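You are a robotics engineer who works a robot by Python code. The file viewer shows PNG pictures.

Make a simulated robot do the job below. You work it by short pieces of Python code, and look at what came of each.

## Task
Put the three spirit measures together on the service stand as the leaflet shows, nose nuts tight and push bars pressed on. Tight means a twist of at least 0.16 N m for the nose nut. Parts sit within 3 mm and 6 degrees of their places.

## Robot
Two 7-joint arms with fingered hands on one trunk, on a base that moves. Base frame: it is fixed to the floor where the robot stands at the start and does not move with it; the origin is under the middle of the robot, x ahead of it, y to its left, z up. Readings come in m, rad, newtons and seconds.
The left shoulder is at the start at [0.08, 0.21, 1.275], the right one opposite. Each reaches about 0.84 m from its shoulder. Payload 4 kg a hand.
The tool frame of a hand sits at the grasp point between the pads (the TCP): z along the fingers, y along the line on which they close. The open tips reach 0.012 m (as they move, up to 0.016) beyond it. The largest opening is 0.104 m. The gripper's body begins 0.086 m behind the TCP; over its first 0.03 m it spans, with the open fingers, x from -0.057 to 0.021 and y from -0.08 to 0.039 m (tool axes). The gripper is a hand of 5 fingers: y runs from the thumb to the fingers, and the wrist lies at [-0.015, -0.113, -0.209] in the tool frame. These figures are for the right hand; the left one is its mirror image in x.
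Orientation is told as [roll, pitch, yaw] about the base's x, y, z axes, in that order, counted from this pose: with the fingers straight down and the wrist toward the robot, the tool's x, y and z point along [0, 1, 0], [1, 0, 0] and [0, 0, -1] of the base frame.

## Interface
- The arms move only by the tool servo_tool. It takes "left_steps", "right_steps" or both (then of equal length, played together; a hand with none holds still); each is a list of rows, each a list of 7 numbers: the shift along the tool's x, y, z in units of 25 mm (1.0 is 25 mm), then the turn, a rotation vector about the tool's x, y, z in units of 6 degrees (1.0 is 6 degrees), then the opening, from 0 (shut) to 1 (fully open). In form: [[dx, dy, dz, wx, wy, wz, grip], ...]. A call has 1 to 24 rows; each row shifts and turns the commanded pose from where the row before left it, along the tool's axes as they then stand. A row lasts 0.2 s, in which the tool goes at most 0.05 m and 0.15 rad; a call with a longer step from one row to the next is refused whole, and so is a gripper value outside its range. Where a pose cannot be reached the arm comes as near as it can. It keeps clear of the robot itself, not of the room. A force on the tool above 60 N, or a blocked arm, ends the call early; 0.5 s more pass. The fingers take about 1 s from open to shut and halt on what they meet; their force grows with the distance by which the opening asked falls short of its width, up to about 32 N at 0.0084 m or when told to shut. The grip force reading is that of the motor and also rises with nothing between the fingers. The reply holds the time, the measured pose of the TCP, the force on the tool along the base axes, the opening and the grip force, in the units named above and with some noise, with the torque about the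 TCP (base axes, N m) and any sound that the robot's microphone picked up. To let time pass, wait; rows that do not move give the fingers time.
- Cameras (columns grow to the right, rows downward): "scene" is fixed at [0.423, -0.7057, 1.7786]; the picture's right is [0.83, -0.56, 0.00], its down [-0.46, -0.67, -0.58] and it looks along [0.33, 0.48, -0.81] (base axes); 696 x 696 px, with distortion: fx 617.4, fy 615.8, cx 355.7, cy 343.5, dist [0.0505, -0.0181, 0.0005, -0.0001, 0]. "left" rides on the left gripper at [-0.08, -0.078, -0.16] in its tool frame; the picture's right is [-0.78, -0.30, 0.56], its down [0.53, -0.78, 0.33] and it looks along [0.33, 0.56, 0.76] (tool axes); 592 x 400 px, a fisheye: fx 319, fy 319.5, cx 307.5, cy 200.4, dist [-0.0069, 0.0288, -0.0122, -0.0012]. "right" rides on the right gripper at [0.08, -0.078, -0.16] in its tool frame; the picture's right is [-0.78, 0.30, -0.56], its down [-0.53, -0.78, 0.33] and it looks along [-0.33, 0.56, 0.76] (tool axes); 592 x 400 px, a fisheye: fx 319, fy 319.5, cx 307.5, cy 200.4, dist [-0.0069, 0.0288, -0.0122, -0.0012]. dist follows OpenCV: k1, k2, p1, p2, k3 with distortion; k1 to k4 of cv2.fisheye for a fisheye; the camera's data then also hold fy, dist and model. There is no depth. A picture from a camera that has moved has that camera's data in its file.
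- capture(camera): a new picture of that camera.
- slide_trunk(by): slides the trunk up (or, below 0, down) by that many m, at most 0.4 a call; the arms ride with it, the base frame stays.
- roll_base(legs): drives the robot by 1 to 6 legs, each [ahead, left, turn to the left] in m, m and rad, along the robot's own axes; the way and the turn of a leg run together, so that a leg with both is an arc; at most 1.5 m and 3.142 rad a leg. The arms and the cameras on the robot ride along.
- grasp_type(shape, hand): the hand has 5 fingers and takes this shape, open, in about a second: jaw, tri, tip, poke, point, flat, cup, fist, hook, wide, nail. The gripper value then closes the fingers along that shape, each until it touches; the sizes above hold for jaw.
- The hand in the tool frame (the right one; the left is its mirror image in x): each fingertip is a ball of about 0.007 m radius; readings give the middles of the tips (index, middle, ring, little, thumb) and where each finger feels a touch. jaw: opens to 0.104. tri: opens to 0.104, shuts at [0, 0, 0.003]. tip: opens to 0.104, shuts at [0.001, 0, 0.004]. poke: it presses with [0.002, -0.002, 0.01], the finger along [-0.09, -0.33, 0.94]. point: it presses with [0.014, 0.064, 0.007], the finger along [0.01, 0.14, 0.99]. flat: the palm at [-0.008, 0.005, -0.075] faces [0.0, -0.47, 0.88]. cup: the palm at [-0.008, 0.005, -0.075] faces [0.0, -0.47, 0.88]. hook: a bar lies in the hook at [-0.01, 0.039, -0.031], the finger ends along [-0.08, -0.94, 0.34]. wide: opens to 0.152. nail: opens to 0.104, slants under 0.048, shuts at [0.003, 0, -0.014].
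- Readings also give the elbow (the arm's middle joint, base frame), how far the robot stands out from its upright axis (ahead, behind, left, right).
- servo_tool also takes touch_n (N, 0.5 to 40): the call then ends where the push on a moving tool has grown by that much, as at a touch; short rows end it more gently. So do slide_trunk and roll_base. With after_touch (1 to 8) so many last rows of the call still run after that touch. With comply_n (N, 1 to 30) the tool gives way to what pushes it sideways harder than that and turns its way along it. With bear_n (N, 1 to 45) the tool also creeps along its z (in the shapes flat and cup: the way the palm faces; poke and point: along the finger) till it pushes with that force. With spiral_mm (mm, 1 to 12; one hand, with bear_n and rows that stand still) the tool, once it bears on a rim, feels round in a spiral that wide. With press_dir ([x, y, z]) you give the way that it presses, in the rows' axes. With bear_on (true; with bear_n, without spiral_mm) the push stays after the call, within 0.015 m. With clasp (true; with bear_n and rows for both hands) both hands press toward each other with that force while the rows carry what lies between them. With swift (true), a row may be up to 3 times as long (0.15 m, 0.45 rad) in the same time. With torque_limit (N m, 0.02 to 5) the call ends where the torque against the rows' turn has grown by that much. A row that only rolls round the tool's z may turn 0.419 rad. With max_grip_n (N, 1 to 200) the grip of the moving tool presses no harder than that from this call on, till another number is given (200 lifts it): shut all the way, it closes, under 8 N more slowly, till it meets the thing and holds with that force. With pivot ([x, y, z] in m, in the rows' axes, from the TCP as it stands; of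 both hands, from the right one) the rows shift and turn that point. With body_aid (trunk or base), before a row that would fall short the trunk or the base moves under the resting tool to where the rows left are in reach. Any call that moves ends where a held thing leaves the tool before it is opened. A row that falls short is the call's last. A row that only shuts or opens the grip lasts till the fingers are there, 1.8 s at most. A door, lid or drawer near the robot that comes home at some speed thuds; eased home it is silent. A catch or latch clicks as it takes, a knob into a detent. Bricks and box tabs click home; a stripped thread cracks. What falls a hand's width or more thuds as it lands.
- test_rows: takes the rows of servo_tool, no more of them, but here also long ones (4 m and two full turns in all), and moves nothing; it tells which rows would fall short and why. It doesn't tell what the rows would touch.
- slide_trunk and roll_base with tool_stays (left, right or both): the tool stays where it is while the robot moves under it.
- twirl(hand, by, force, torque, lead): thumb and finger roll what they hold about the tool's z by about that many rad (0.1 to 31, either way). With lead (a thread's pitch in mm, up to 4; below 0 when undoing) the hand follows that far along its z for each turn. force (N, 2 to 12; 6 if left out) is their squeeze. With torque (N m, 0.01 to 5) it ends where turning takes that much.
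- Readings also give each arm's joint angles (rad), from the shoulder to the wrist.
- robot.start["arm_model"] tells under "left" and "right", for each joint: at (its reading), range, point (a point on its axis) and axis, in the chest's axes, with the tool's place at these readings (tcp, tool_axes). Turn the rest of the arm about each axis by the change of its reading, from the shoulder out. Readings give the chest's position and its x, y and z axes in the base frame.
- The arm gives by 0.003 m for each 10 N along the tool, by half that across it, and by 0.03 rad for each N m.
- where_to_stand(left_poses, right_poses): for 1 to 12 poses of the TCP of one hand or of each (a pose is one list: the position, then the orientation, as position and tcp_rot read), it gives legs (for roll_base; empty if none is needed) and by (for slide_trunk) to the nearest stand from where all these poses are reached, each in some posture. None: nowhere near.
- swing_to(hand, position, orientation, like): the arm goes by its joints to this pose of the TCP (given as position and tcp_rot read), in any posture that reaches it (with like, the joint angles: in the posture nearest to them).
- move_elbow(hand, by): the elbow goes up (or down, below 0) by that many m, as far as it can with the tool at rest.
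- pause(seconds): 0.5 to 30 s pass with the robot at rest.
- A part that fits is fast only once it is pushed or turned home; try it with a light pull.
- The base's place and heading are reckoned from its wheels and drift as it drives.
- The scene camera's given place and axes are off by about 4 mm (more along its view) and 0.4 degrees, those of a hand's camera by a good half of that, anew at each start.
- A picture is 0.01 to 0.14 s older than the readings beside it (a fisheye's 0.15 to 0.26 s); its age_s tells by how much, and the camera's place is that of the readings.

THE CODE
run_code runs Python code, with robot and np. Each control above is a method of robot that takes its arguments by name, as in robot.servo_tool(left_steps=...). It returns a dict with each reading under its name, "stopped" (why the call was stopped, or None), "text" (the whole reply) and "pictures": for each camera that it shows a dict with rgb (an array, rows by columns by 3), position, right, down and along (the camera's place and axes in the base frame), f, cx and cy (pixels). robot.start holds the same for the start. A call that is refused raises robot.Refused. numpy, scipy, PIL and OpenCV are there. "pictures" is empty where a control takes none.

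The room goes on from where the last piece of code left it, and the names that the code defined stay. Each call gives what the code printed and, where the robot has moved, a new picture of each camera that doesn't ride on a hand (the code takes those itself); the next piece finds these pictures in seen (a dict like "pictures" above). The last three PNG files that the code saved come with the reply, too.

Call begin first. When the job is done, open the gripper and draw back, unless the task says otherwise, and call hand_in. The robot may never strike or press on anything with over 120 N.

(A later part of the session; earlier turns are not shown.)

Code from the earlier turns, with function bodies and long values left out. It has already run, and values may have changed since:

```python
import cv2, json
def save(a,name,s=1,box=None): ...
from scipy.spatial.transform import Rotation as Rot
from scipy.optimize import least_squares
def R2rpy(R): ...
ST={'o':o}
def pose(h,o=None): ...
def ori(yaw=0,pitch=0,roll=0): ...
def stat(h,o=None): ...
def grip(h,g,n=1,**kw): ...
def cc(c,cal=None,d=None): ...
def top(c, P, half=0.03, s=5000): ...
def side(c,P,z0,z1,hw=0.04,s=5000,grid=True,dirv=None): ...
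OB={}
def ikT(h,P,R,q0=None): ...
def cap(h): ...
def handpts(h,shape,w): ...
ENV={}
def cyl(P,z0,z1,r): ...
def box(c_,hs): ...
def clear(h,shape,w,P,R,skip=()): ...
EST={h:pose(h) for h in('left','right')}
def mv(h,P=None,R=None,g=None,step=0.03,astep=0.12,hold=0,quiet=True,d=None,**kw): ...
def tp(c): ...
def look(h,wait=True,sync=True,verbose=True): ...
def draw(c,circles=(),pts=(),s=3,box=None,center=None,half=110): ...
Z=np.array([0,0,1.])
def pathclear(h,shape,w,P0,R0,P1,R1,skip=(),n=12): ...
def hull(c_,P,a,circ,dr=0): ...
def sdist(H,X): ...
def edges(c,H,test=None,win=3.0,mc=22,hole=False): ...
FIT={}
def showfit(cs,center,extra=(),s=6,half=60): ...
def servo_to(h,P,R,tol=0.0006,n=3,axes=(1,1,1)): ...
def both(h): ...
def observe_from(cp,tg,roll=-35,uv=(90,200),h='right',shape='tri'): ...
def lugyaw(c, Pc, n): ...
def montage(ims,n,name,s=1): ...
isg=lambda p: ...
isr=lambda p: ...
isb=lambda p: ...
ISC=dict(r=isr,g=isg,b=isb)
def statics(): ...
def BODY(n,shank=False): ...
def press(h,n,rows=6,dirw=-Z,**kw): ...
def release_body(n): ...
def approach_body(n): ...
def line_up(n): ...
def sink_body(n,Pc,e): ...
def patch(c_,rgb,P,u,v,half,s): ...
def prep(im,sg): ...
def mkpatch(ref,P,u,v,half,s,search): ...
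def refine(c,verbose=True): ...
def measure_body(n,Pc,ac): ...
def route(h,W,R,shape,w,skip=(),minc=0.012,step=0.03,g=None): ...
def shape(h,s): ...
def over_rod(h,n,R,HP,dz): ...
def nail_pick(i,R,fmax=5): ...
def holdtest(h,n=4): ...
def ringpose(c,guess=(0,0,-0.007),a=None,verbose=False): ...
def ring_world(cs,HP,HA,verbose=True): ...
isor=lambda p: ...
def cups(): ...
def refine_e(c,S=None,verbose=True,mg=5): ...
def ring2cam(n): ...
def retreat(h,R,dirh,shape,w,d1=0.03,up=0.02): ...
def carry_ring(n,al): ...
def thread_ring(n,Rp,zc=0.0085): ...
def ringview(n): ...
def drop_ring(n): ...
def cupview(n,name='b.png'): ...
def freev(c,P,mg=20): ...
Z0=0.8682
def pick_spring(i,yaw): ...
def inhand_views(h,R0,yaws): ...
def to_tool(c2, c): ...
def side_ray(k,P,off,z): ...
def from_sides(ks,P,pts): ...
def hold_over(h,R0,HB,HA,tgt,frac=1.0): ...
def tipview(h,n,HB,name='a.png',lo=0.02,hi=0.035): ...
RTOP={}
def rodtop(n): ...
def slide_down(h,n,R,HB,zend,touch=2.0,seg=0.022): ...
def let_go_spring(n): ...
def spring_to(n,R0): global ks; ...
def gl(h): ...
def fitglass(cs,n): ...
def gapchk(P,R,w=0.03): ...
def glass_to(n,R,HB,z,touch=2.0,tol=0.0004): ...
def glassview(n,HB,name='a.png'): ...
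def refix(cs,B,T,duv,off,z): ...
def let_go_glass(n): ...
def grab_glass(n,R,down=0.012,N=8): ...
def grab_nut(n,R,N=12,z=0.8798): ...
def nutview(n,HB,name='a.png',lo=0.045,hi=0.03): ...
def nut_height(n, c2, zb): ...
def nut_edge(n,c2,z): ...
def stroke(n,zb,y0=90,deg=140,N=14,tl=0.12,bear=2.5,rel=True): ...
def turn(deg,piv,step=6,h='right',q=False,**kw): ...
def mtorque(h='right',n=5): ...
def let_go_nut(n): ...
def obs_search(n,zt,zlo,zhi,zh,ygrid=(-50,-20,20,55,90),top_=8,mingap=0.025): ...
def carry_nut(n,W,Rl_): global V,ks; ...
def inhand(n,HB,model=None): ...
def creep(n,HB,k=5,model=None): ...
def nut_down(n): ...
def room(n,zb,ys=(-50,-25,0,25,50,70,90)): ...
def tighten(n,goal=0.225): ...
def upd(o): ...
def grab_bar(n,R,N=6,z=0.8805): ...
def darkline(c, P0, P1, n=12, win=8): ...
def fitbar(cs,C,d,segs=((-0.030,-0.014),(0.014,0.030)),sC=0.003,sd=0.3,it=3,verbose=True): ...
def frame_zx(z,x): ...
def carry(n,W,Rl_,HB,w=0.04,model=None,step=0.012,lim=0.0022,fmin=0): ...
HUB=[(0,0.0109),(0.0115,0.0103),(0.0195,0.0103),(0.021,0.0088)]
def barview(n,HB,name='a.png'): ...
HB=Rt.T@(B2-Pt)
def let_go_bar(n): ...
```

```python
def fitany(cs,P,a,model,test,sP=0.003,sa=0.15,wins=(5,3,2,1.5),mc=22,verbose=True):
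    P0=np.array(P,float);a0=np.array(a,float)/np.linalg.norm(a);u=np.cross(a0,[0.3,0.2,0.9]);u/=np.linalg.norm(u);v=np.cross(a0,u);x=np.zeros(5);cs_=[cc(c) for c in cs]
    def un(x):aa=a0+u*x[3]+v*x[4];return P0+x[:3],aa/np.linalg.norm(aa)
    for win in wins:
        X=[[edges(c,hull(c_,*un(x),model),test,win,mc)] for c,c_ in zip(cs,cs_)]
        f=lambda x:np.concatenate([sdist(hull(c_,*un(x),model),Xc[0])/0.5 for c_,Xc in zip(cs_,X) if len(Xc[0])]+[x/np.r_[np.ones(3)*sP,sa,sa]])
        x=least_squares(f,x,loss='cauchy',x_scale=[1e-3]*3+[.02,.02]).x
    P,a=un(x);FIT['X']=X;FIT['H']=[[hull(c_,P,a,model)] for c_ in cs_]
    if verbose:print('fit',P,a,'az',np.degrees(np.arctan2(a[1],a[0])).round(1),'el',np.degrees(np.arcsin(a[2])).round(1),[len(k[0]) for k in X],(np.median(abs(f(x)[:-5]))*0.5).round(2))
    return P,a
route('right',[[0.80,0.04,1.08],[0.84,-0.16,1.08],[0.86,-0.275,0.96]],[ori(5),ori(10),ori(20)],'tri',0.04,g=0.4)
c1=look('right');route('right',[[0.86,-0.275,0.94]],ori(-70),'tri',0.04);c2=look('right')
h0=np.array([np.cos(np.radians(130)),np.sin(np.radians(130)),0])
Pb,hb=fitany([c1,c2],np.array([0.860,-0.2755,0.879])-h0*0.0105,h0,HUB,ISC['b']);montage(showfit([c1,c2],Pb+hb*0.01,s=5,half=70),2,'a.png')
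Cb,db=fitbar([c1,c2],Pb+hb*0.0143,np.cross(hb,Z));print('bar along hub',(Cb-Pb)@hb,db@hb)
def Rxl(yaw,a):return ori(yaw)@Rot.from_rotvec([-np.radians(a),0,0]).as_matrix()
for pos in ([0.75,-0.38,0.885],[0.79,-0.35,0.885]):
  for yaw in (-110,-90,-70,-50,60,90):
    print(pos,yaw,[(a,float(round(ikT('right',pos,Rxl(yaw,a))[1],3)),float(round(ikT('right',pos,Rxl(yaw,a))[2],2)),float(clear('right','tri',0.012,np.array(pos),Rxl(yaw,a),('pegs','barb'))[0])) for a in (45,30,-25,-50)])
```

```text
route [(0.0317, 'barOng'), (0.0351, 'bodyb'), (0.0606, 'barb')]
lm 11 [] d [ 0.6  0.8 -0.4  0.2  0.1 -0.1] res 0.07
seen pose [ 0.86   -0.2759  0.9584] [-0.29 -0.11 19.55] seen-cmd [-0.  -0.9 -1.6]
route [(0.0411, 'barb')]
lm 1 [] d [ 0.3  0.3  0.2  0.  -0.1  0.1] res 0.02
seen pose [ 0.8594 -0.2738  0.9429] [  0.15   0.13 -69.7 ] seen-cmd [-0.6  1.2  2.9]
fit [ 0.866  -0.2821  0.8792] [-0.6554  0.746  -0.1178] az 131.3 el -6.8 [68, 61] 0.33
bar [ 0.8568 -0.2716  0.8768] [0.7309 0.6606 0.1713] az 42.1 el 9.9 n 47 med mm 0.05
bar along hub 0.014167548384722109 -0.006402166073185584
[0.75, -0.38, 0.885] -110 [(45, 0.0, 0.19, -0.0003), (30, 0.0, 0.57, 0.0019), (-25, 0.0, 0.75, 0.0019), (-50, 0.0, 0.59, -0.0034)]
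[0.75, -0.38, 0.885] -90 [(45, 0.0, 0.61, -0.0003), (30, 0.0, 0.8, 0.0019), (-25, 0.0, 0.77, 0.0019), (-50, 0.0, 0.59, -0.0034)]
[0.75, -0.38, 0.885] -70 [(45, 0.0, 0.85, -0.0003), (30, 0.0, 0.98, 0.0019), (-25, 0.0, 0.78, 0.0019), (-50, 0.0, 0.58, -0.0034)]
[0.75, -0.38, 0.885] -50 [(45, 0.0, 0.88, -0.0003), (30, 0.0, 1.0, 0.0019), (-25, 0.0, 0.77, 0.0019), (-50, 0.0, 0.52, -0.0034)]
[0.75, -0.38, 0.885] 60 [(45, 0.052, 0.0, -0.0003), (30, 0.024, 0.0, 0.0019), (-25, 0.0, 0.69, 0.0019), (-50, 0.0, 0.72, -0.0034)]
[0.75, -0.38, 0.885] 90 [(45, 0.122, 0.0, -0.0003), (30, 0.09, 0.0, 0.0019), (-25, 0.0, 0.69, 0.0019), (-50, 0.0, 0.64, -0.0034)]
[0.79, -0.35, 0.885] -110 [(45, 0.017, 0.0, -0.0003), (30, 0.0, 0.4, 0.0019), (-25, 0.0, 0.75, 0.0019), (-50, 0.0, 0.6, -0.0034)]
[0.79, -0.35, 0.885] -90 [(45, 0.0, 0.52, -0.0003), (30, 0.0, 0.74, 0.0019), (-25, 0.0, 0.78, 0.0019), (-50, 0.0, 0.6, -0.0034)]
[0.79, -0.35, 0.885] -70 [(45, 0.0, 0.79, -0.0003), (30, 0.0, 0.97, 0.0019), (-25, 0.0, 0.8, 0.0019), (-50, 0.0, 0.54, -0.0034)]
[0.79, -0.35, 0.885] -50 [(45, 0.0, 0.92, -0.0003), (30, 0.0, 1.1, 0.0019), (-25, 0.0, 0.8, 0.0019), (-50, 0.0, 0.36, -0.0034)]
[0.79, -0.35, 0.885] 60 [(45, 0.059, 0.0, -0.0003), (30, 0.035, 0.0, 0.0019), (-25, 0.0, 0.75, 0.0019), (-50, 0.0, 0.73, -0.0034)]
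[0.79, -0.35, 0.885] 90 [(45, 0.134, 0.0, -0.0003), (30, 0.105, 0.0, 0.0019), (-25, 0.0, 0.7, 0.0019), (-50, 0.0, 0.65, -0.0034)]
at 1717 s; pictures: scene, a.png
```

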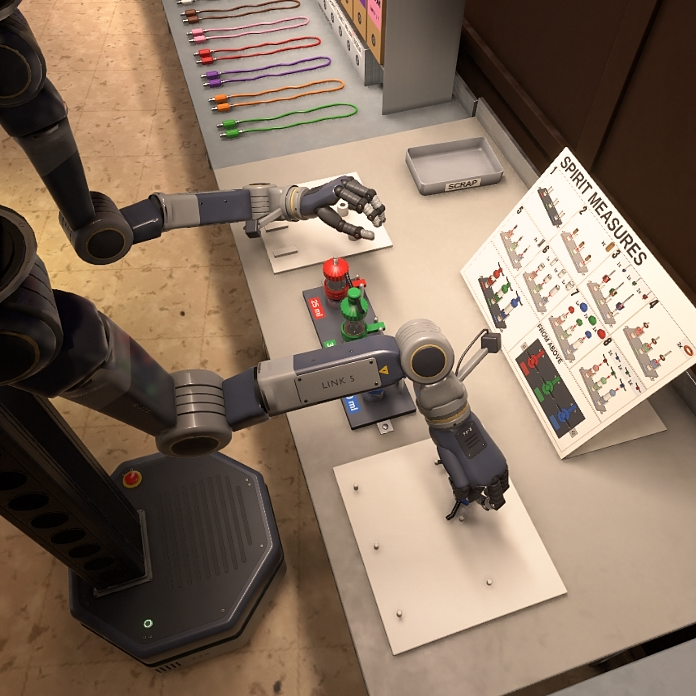

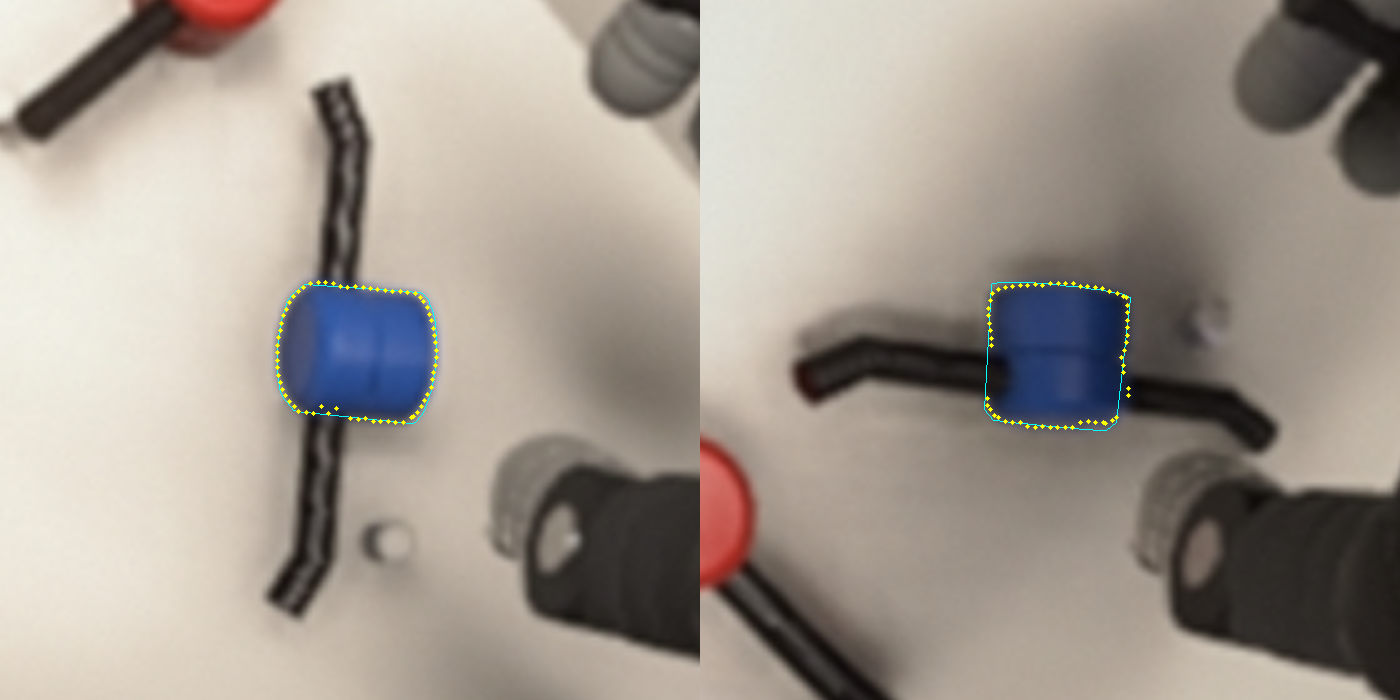

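```python
ENV['barr']=[cyl(OB['barr'],0.867,0.8895,0.011),box([0.8849,-0.2121,0.8825],[0.033,0.0033,0.0033]),cyl([0.8445,-0.2121],0.881,0.891,0.005),cyl([0.9253,-0.2121],0.881,0.891,0.005)]
print(ENV['table'],handpts('right','tri',0.014)[np.argsort(-handpts('right','tri',0.014)[:,2])[:8]])
HUB2=[(0,0.0106),(0.0115,0.0103),(0.0185,0.0103),(0.020,0.009)]
Pb,hb=fitany([c1,c2],Pb,hb,HUB2,ISC['b']);Cb,db=fitbar([c1,c2],Pb+hb*0.0143,db)
hb2=hb-db*(hb@db);hb2/=np.linalg.norm(hb2)
G=Cb+db*0.027;print('G',G)
def armframe(a):
    y0=np.cross(-Z,db);y0/=np.linalg.norm(y0);z0=np.cross(db,y0)
    return np.array([db,y0,z0]).T@Rot.from_rotvec([-np.radians(a),0,0]).as_matrix()
for a in (15,20,25,30):
    R=armframe(a);Pg=G-R[:,2]*0.0035+R[:,1]*0.001
    print(a,np.degrees(R2rpy(R)).round(1),clear('right','tri',0.014,Pg,R,('barb','table')),clear('right','tri',0.014,Pg,R,('barb',))[:2],pathclear('right','tri',0.014,Pg-R[:,2]*0.05,R,Pg,R,('barb','table'))[:2],np.round(ikT('right',Pg,R)[1:3],3),'hub in tool',(R.T@hb2).round(2))
```

```text
[('b', array([1. , 0. , 0.8]), array([0.36 , 0.65 , 0.067]))] [[ 0.009   0.014   0.004   0.007 ]
 [-0.009   0.014   0.004   0.007 ]
 [-0.     -0.014   0.003   0.007 ]
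 [-0.009   0.02   -0.0025  0.0075]
 [ 0.009   0.02   -0.0025  0.0075]
 [-0.     -0.0184 -0.003   0.0077]
 [-0.     -0.0228 -0.009   0.0083]
 [-0.009   0.026  -0.009   0.008 ]]
fit [ 0.8657 -0.2816  0.879 ] [-0.665   0.7455 -0.0446] az 131.7 el -2.6 [68, 64] 0.26
bar [ 0.857  -0.2714  0.8769] [0.7308 0.6607 0.1716] az 42.1 el 9.9 n 47 med mm 0.02
G [ 0.8767 -0.2536  0.8815]
15 [ 10.2 -14.8 -50.5] (np.float64(0.0078), 'barr', array([-0.   , -0.028, -0.021])) (np.float64(0.0047), 'table') (np.float64(0.0078), 'barr') [0.    1.209] hub in tool [-0.   -0.98 -0.21]
20 [ 10.5 -19.7 -51.5] (np.float64(0.0051), 'barr', array([-0.   , -0.029, -0.027])) (np.float64(0.0036), 'table') (np.float64(0.0051), 'barr') [0.    1.185] hub in tool [ 0.   -0.95 -0.3 ]
25 [ 10.9 -24.6 -52.5] (np.float64(0.002), 'barr', array([-0.   , -0.029, -0.027])) (np.float64(0.002), 'barr') (np.float64(0.002), 'barr') [0.    1.148] hub in tool [-0.   -0.92 -0.38]
30 [ 11.4 -29.5 -53.5] (np.float64(-0.0014), 'nutOnb', array([ 0.085, -0.087, -0.172])) (np.float64(-0.0014), 'nutOnb') (np.float64(-0.0067), 'nutOnb') [0.    1.097] hub in tool [-0.   -0.89 -0.46]
at 1717 s; pictures: none, as the robot has not moved
```

```python
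A0=18;Ra=armframe(A0);Pg=G-Ra[:,2]*0.0036+Ra[:,1]*0.0005
route('right',[Pg-Ra[:,2]*0.055,Pg-Ra[:,2]*0.022],Ra,'tri',0.016,minc=0.003,g=0.16,step=0.015)
c=servo_to('right',Pg-Ra[:,2]*0.022,Ra,0.001,3);print(c['nlm'],ST['o']['right_fingertips'])
C2,d2=fitbar([c1,c2,c],Cb,db);Pt,Rt=tp(c);print('G in tool',Rt.T@(C2+d2*0.027-Pt))
P3,h3=fitany([c],Pb,hb,HUB2,ISC['b'],sP=0.001,sa=0.01)
save(draw(c,[],[Cb+db*t for t in (-0.03,-0.015,0.015,0.027,0.032)],s=6,center=G,half=80),'a.png')
```

```text
route [(0.0359, 'barr'), (0.0079, 'barb')]
servo err mm [ 0.3  0.5 -0.7] tries 1
3 [[0.0076, 0.0156, 0.0038], [-0.0083, 0.016, 0.0041], [-0.0245, -0.0075, -0.0559], [-0.0364, -0.0087, -0.0614], [0.0, -0.016, 0.0029]]
bar [ 0.8569 -0.2714  0.8772] [0.7271 0.6614 0.1842] az 42.3 el 10.6 n 58 med mm 0.08
G in tool [ 0.0005 -0.0009  0.0256]
fit [ 0.8654 -0.2814  0.8787] [-0.6659  0.7448 -0.0429] az 131.8 el -2.5 [36] 0.08
at 1721 s; pictures: scene, a.png
```

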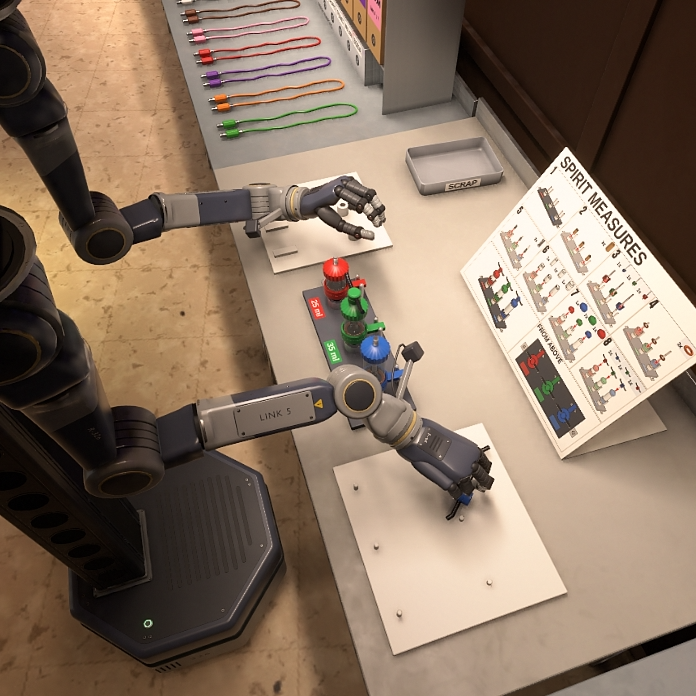

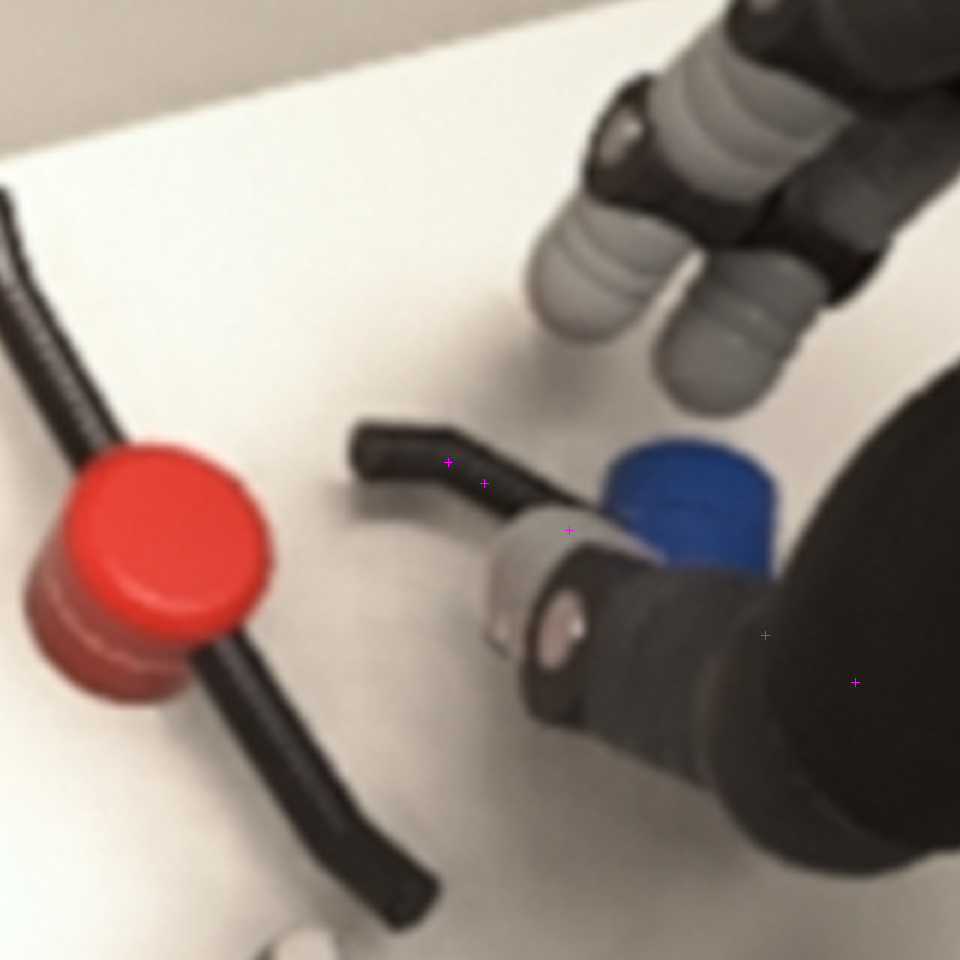

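```python
Cb,db=C2,d2;G=Cb+db*0.0268;Pg=G-Ra[:,2]*0.0036+Ra[:,1]*0.0003
o=mv('right',Pg-Ra[:,2]*0.008,Ra,step=0.003,touch_n=2);assert not o['stopped']
servo_to('right',Pg-Ra[:,2]*0.007,Ra,0.0007,2)
o=mv('right',Pg,Ra,step=0.0015,touch_n=2);print(o['stopped'])
c=servo_to('right',Pg,Ra,0.0007,2);Pt,Rt=tp(c);print('G in tool',Rt.T@(G-Pt),c['nlm']);stat('right')
save(draw(c,[],[Cb+db*t for t in (-0.03,-0.015,0.015,0.027,0.032)],s=6,center=G,half=80),'a.png')
```

```text
servo err mm [0.6 1.  0.4] tries 1
None
servo err mm [-0.4  0.8 -0. ] tries 1
G in tool [ 0.0002 -0.0012  0.0034] 3
right t 1727.1 P [ 0.8759 -0.2555  0.8861] rpy [ 10.7 -17.8 -50.8] F [ 0.7 -0.5  0.1] T [0. 0. 0.] w 0.018 gf 0.0 stopped: None
    left_mean force: [-0.15, -0.12, -0.23] | right_mean force: [-0.4, -0.25, -0.16]
at 1727 s; pictures: scene, a.png
```

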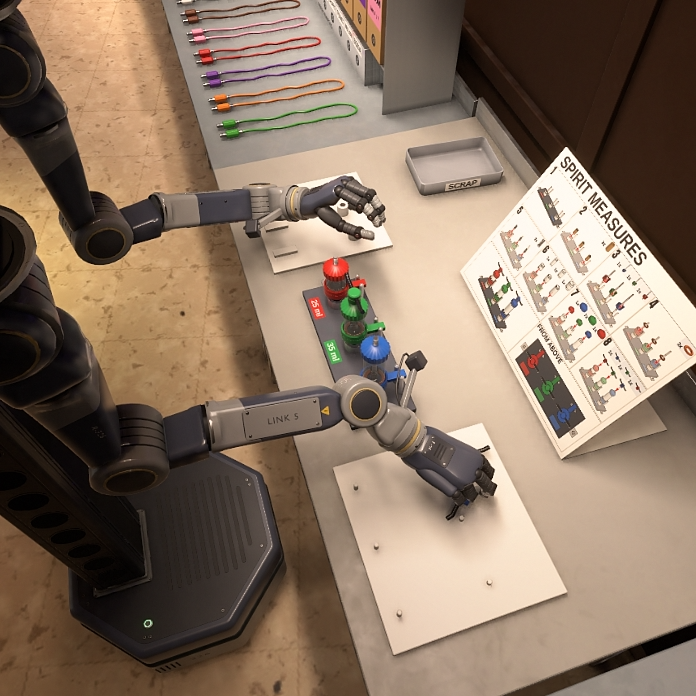

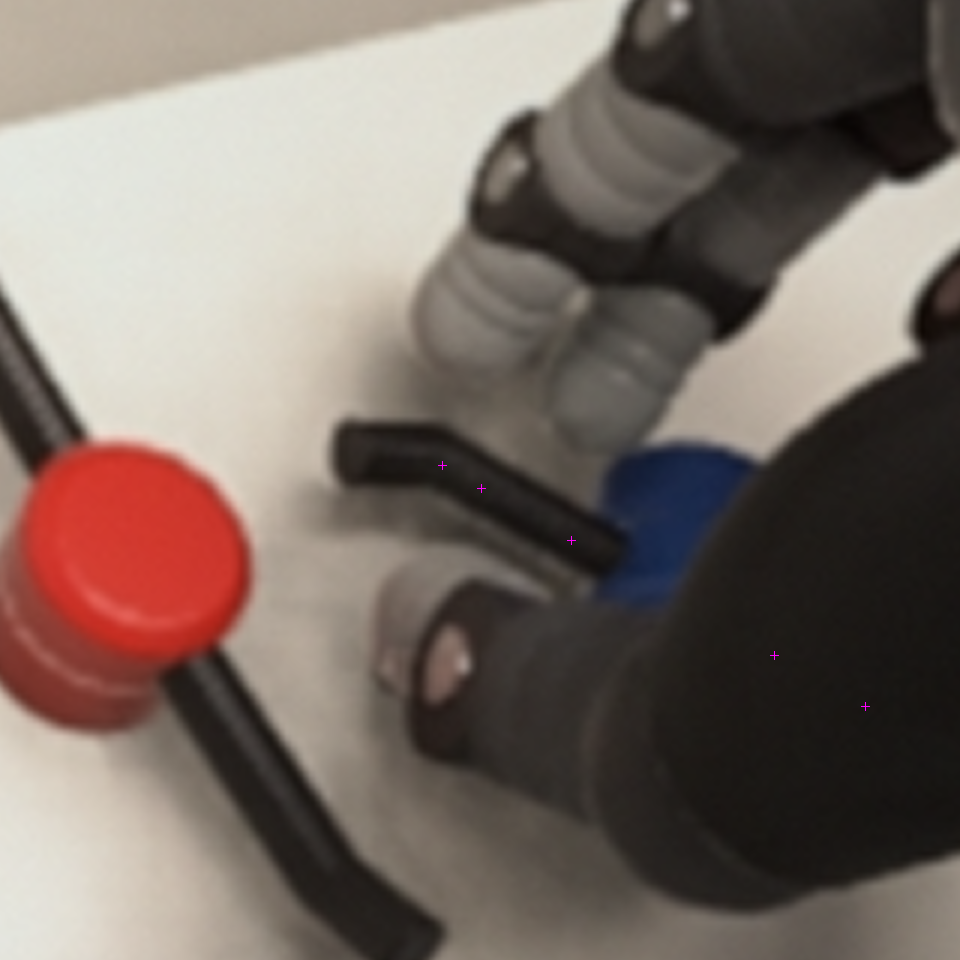

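```python
mv('right',d=Ra[:,1]*-0.0008,step=0.001)
o=grip('right',0.0,1,max_grip_n=7.5);upd(robot.pause(seconds=1));stat('right');print(ST['o']['right_fingertips'])
ca=look('right')
mv('right',d=Z*0.006,step=0.002);holdtest('right',3);cb=look('right')
Pt,Rt=tp(cb);Gt=np.array([0,-0.0004,0.0035])
def barpts(c):
    Pt,Rt=tp(c);return [Pt+Rt@(Gt+np.array([t-0.0268,0,0])) for t in (0.015,0.027,0.032)]
montage([draw(c,[],barpts(c),s=5,center=tp(c)[0],half=70) for c in (ca,cb)],2,'a.png')
```

```text
right t 1729.5 P [ 0.8753 -0.2539  0.8857] rpy [ 10.7 -17.8 -50.8] F [ 0.3 -0.  -0.2] T [ 0.01  0.01 -0.02] w 0.0049 gf 7.4 stopped: None
    left_mean force: [-0.1, -0.02, -0.17] | right_mean force: [-0.19, 0.24, -0.03] | right_touch: [[0.0084, 0.0031, 0.0032], [-0.0087, 0.0044, 0.0034], -, -, [-0.0003, -0.0068, 0.0043]]
[[0.0086, 0.0083, 0.0045], [-0.0078, 0.0086, 0.0037], [-0.0257, -0.0065, -0.0629], [-0.0358, -0.0081, -0.0681], [-0.0002, -0.0109, 0.0031]]
lm 3 [] d [ 0.2 -0.1 -0.8 -0.1  0.2  0. ] res 0.05
seen pose [ 0.8754 -0.2539  0.8851] [ 10.59 -17.74 -50.83] seen-cmd [ 0.1 -0.2 -0.4]
0.0049 8.0 [[0.0078, 0.0038, 0.0032], [-0.0091, 0.0039, 0.0026], None, None, [0.0, -0.0058, 0.0037]] None
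0.0036 7.7 [[0.0098, 0.0044, 0.0042], [-0.0101, 0.0036, 0.0032], None, None, [0.0007, -0.0061, 0.0041]] None
0.004 7.2 [[0.0089, 0.004, 0.0028], [-0.0106, 0.004, 0.0034], None, None, [-0.0006, -0.0059, 0.0039]] None
lm 3 [] d [ 1.5  0.2  0.1 -0.   0.   0. ] res 0.07
seen pose [ 0.8759 -0.254   0.8919] [ 10.62 -17.78 -50.87] seen-cmd [ 0.5 -0.2  0.8]
at 1735 s; pictures: scene, a.png
```

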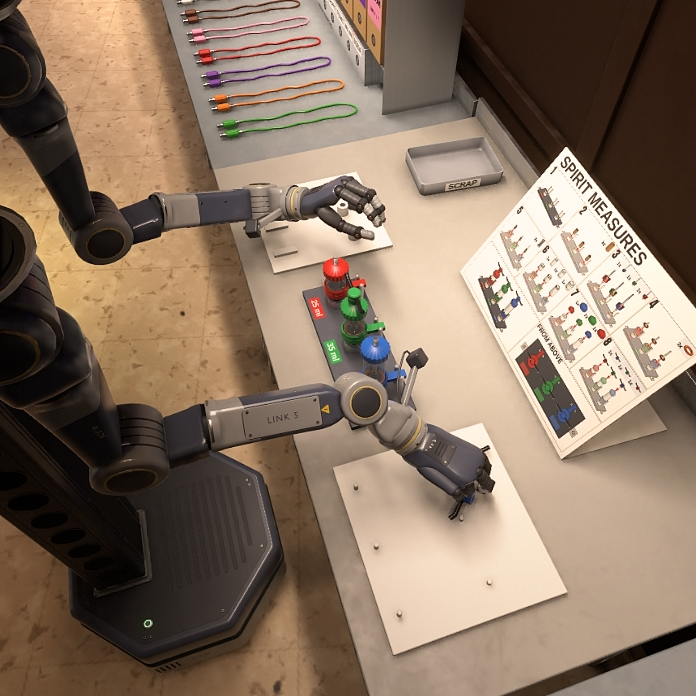

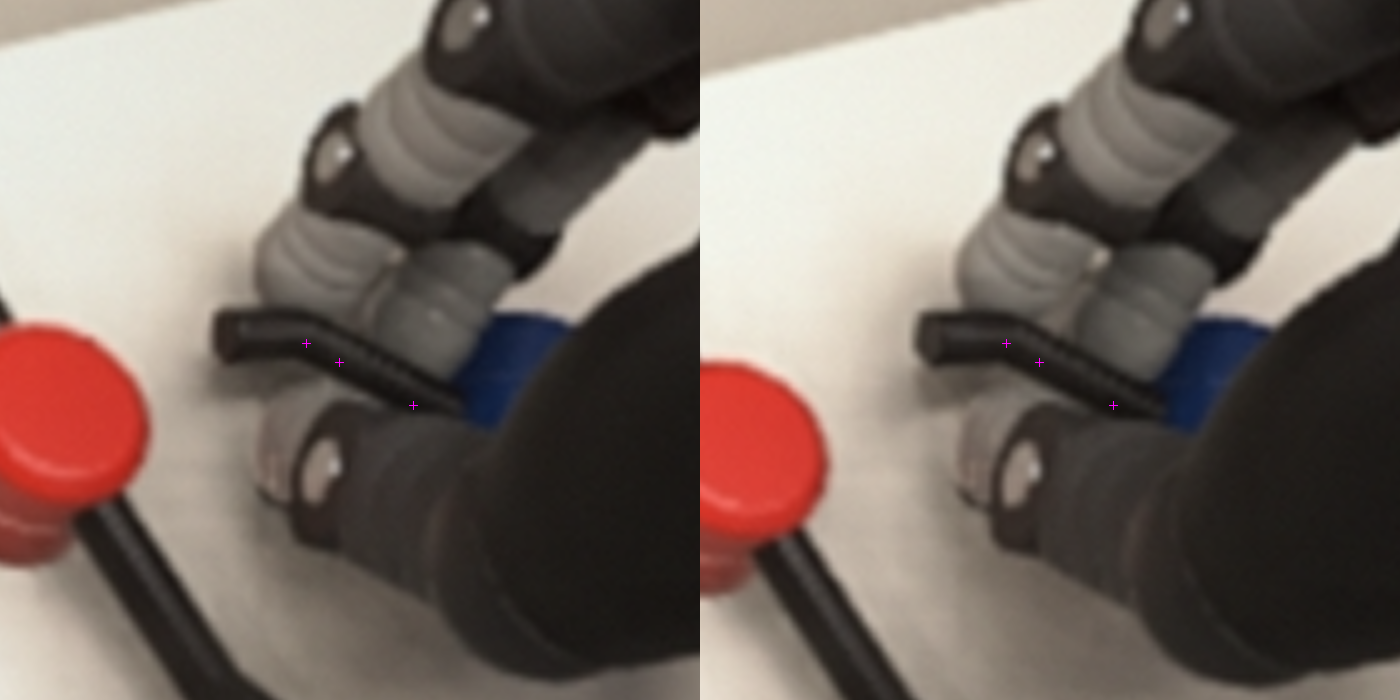

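```python
del ENV['barb']
Gt=np.array([0,-0.0008,0.0032]);hT=np.array([0,-0.965,-0.265])
def setpose(a,gap,xy=(0.797,-0.335),yaw=-90):
    R=Rxl(yaw,a);h=R@hT;t=np.arccos(h[2]);zb=Z0+0.0143*np.cos(t)+0.0107*np.sin(t)+gap
    return np.r_[xy,zb]-R@Gt,R,np.degrees(t)
for a in (-44,-48,-52,-56):
    P,R,t=setpose(a,0.001);print(a,round(t,1),clear('right','tri',0.005,P,R),np.round(ikT('right',P,R)[1:3],3))
mv('right',d=Z*0.010,step=0.003)
R1=Rxl(-70,5);route('right',[np.array([0.815,-0.32,0.897])-R1@Gt],R1,'tri',0.005,step=0.008,minc=0.004);holdtest('right',1)
P,R,t=setpose(-48,0.010)
route('right',[P],R,'tri',0.005,step=0.008,minc=0.004);holdtest('right',1)
c=look('right');save(draw(c,[],barpts(c),s=5,center=tp(c)[0],half=100),'a.png')
```

```text
-44 30.6 (np.float64(0.0052), 'table', array([0.009, 0.01 , 0.004])) [0.    0.639]
-48 26.6 (np.float64(0.0034), 'table', array([ 0.009,  0.022, -0.009])) [0.    0.608]
-52 22.5 (np.float64(0.0014), 'table', array([ 0.009,  0.022, -0.009])) [0.    0.578]
-56 18.5 (np.float64(-0.0005), 'table', array([ 0.009,  0.022, -0.009])) [0.    0.548]
route [(0.013, 'pegs')]
0.005 7.0 [[0.0086, 0.0032, 0.003], [-0.01, 0.0053, 0.0033], None, None, [0.0012, -0.0062, 0.0047]] None
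route [(0.0124, 'table')]
0.0053 7.7 [[0.0088, 0.0028, 0.0027], [-0.01, 0.0049, 0.0035], None, None, [0.0012, -0.0063, 0.0042]] None
no landmarks
seen pose [ 0.7966 -0.3388  0.8966] [ -0.43  48.   -90.39] seen-cmd [-0.4 -0.9 -0.7]
at 1743 s; pictures: scene, a.png
```

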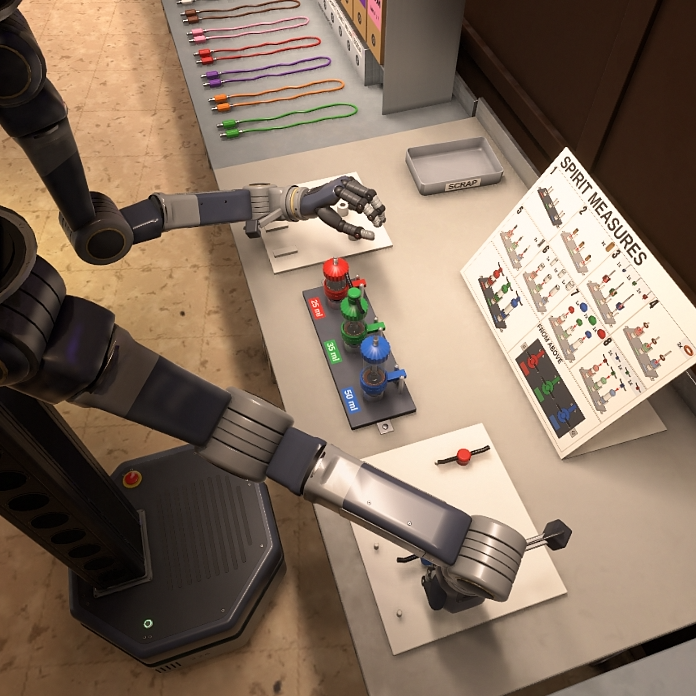

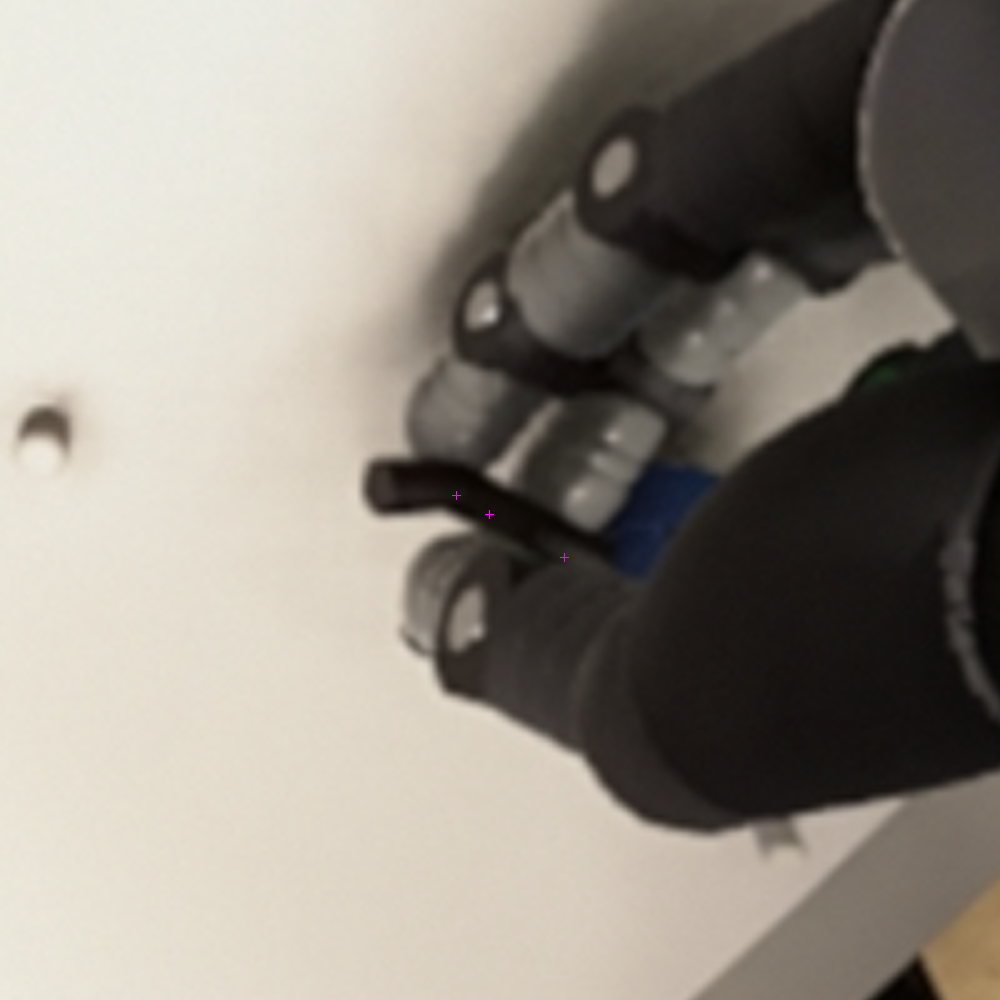

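```python
P,R,t=setpose(-50,0.006);mv('right',P,R,step=0.002)
o=mv('right',d=-Z*0.0075,step=0.0008,touch_n=1.2,quiet=False);print(mtorque(n=2))
c=look('right');Pt,Rt=tp(c);print('bar z',(Pt+Rt@Gt)[2]-Z0,ST['o']['right_touch']);save(draw(c,[],barpts(c),s=5,center=tp(c)[0],half=100),'a.png')
s_=robot.capture(camera='scene')['pictures']['scene']['rgb'];save(s_,'b.png',6,(370,510,500,640))
```

```text
right t 1745.6 P [ 0.7967 -0.3383  0.8898] rpy [  0.3  49.8 -89.9] F [ 0.2  0.2 -0.1] T [-0.02  0.01 -0.02] w 0.0052 gf 6.8 stopped: stopped in row 5 (right hand): the force on the tool changed by as much as was asked; the commanded pose now lies on the row's line, as far along as the tool got
    right_touch: [[0.0085, 0.0029, 0.0034], [-0.0099, 0.003, 0.0031], -, -, [0.0011, -0.0063, 0.0043]] | right joints allow a turn about the tool's z of: [0.524, -1.745] | stopped in row 5 (right hand): the force on the tool changed by as much as was asked; the commanded pose now lies on the row's line, as far along as the tool got
    meas-cmd [-0.3 -0.3  4.2] 0.29
(array([-0.0048, -0.0378, -0.025 ]), array([-0.2681, -0.3363,  0.15  ]))
no landmarks
seen pose [ 0.7973 -0.3382  0.8901] [  0.27  49.84 -89.91] seen-cmd [0.7 0.  0.3]
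bar z 0.02042691780737993 [[0.0091, 0.0029, 0.0031], [-0.0098, 0.0041, 0.0036], None, None, [0.0008, -0.0062, 0.0042]]
at 1747 s; pictures: scene, a.png, b.png
```

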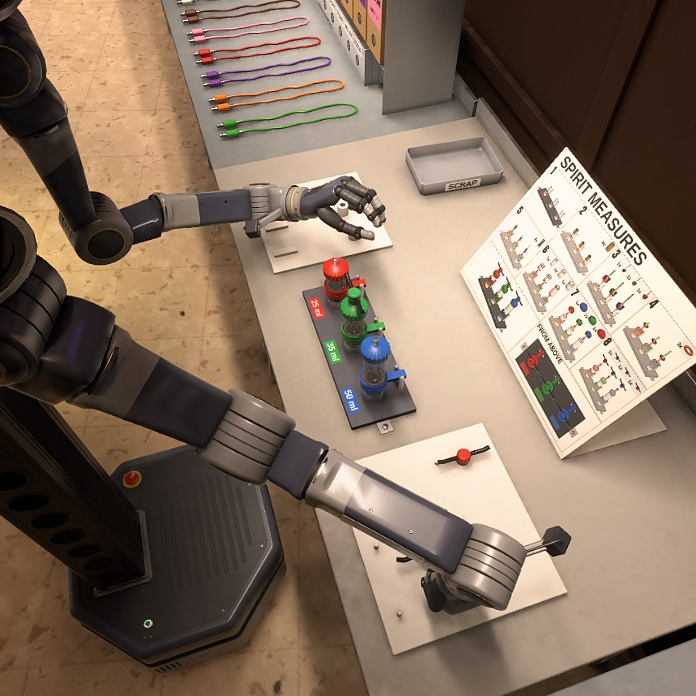

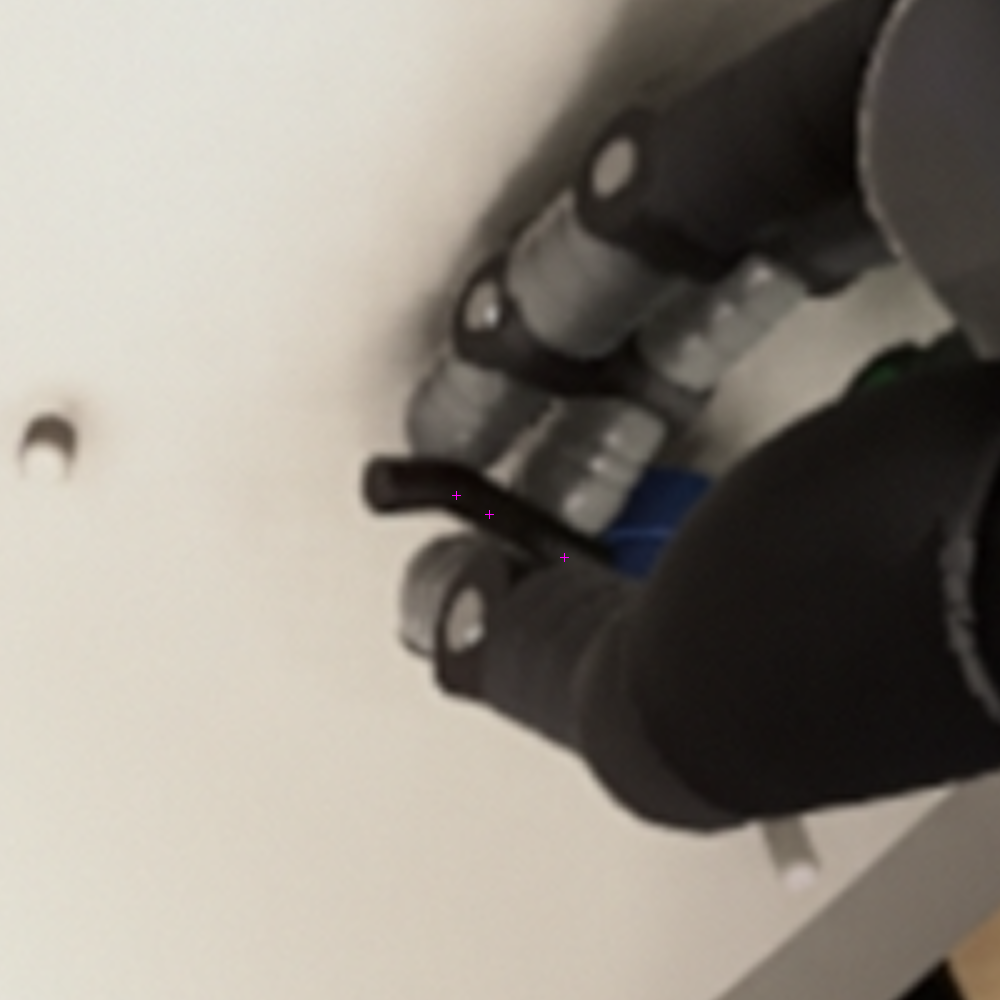

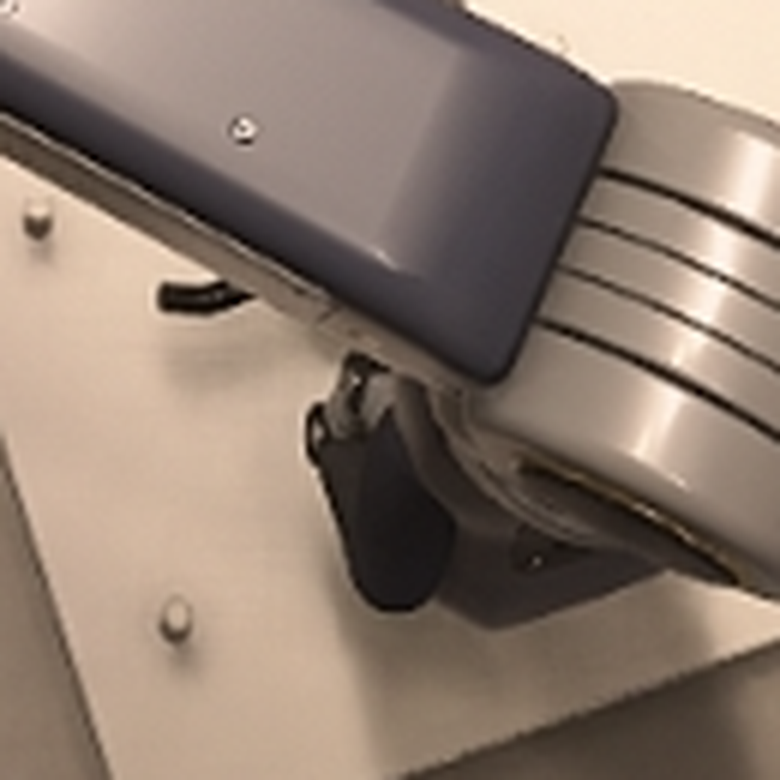

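```python
o=mv('right',d=-Z*0.0035,step=0.0007,touch_n=2.2,quiet=False);print(mtorque(n=2))
c=look('right');Pt,Rt=tp(c);print('bar z',(Pt+Rt@Gt)[2]-Z0,ST['o']['right_touch']);save(draw(c,[],barpts(c),s=5,center=tp(c)[0],half=100),'a.png')
```

```text
right t 1748.5 P [ 0.7971 -0.3385  0.8901] rpy [  0.3  49.8 -89.9] F [-0.4 -0.5  1.8] T [-0.01 -0.   -0.02] w 0.0048 gf 7.3 stopped: stopped in row 4 (right hand): the force on the tool changed by as much as was asked; the commanded pose now lies on the row's line, as far along as the tool got
    right_touch: [[0.009, 0.0029, 0.003], [-0.0099, 0.0038, 0.0028], -, -, [0.0012, -0.0077, 0.0039]] | right joints allow a turn about the tool's z of: [0.524, -1.745] | stopped in row 4 (right hand): the force on the tool changed by as much as was asked; the commanded pose now lies on the row's line, as far along as the tool got
    meas-cmd [-0.2 -0.2  3.5] 0.06
(array([0.0151, 0.0199, 0.015 ]), array([ 0.2538, -0.3436,  1.25  ]))
no landmarks
seen pose [ 0.7966 -0.3378  0.89  ] [  0.22  49.79 -89.86] seen-cmd [-0.6  0.7 -0.1]
bar z 0.020383168738732027 [[0.0096, 0.0025, 0.0037], [-0.0101, 0.0039, 0.0029], None, None, [0.0005, -0.007, 0.0033]]
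at 1750 s; pictures: scene, a.png
```

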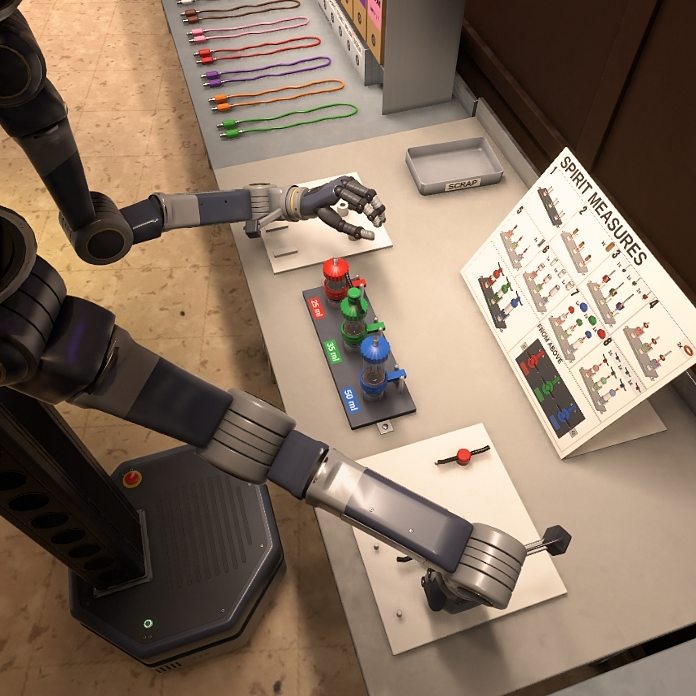

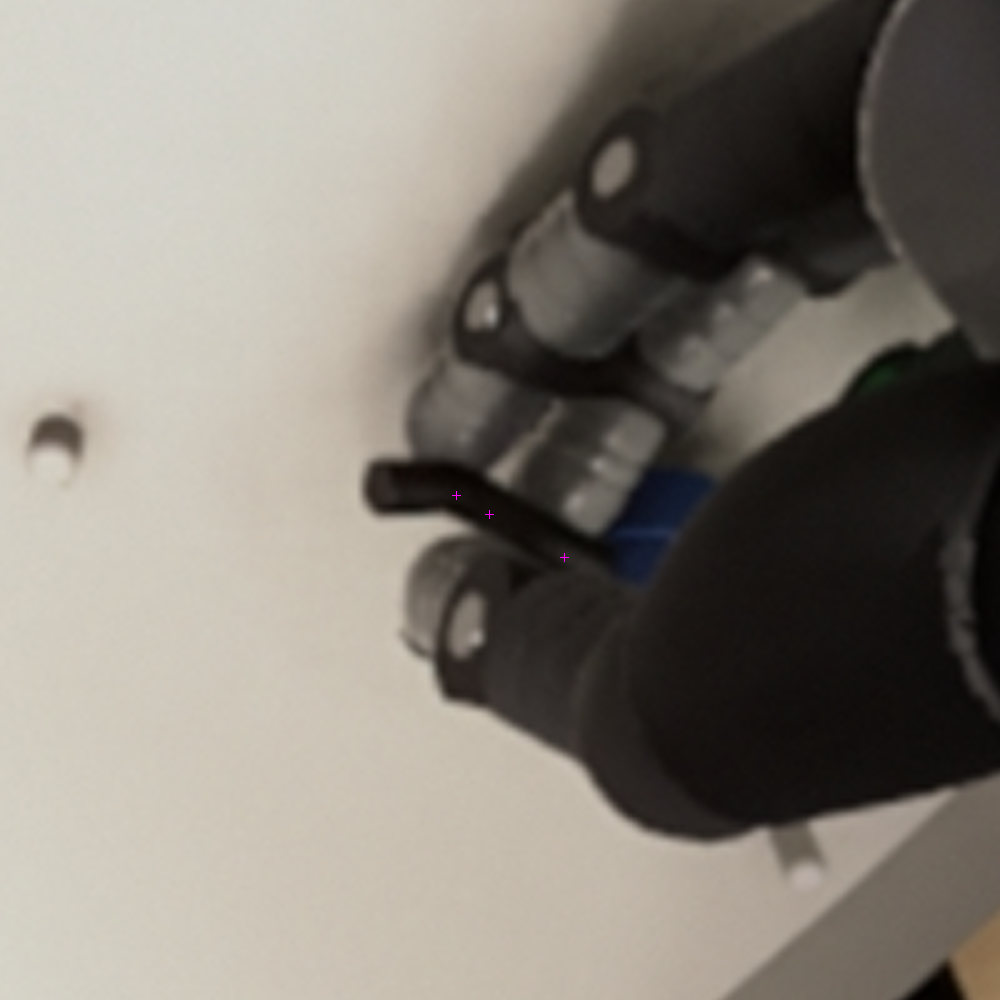

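```python
Pt,Rt=EST['right']
mv('right',d=Z*0.001,step=0.001)
mv('right',d=-Rt[:,1]*0.0015,g=0.085,step=0.001);mv('right',d=-Rt[:,1]*0.002,g=0.13,step=0.001);stat('right')
ca=cap('right')
mv('right',d=[0,-0.012,0.001],step=0.002,touch_n=3);stat('right');cb=look('right')
montage([draw(c,[],[],s=4,center=tp(c)[0],half=90) for c in (ca,cb)],2,'a.png')
```

```text
right t 1751.8 P [ 0.797  -0.3367  0.8946] rpy [  0.4  49.8 -89.9] F [-0.2  0.2  0.9] T [-0.06  0.07  0.02] w 0.0117 gf 0.0 stopped: None
    right_touch: [-, [-0.0079, 0.0326, -0.0018], -, -, -] | right joints allow a turn about the tool's z of: [0.698, -1.745]
right t 1753.8 P [ 0.7956 -0.348   0.8935] rpy [  0.3  49.8 -89.9] F [-0.1 -0.1 -1.2] T [ 0.01 -0.02 -0.01] w 0.0133 gf 0.1 stopped: None
    right joints allow a turn about the tool's z of: [0.524, -1.745]
no landmarks
seen pose [ 0.7957 -0.3478  0.893 ] [  0.19  49.81 -89.94] seen-cmd [-0.9 -0.2 -1.7]
at 1754 s; pictures: scene, a.png
```

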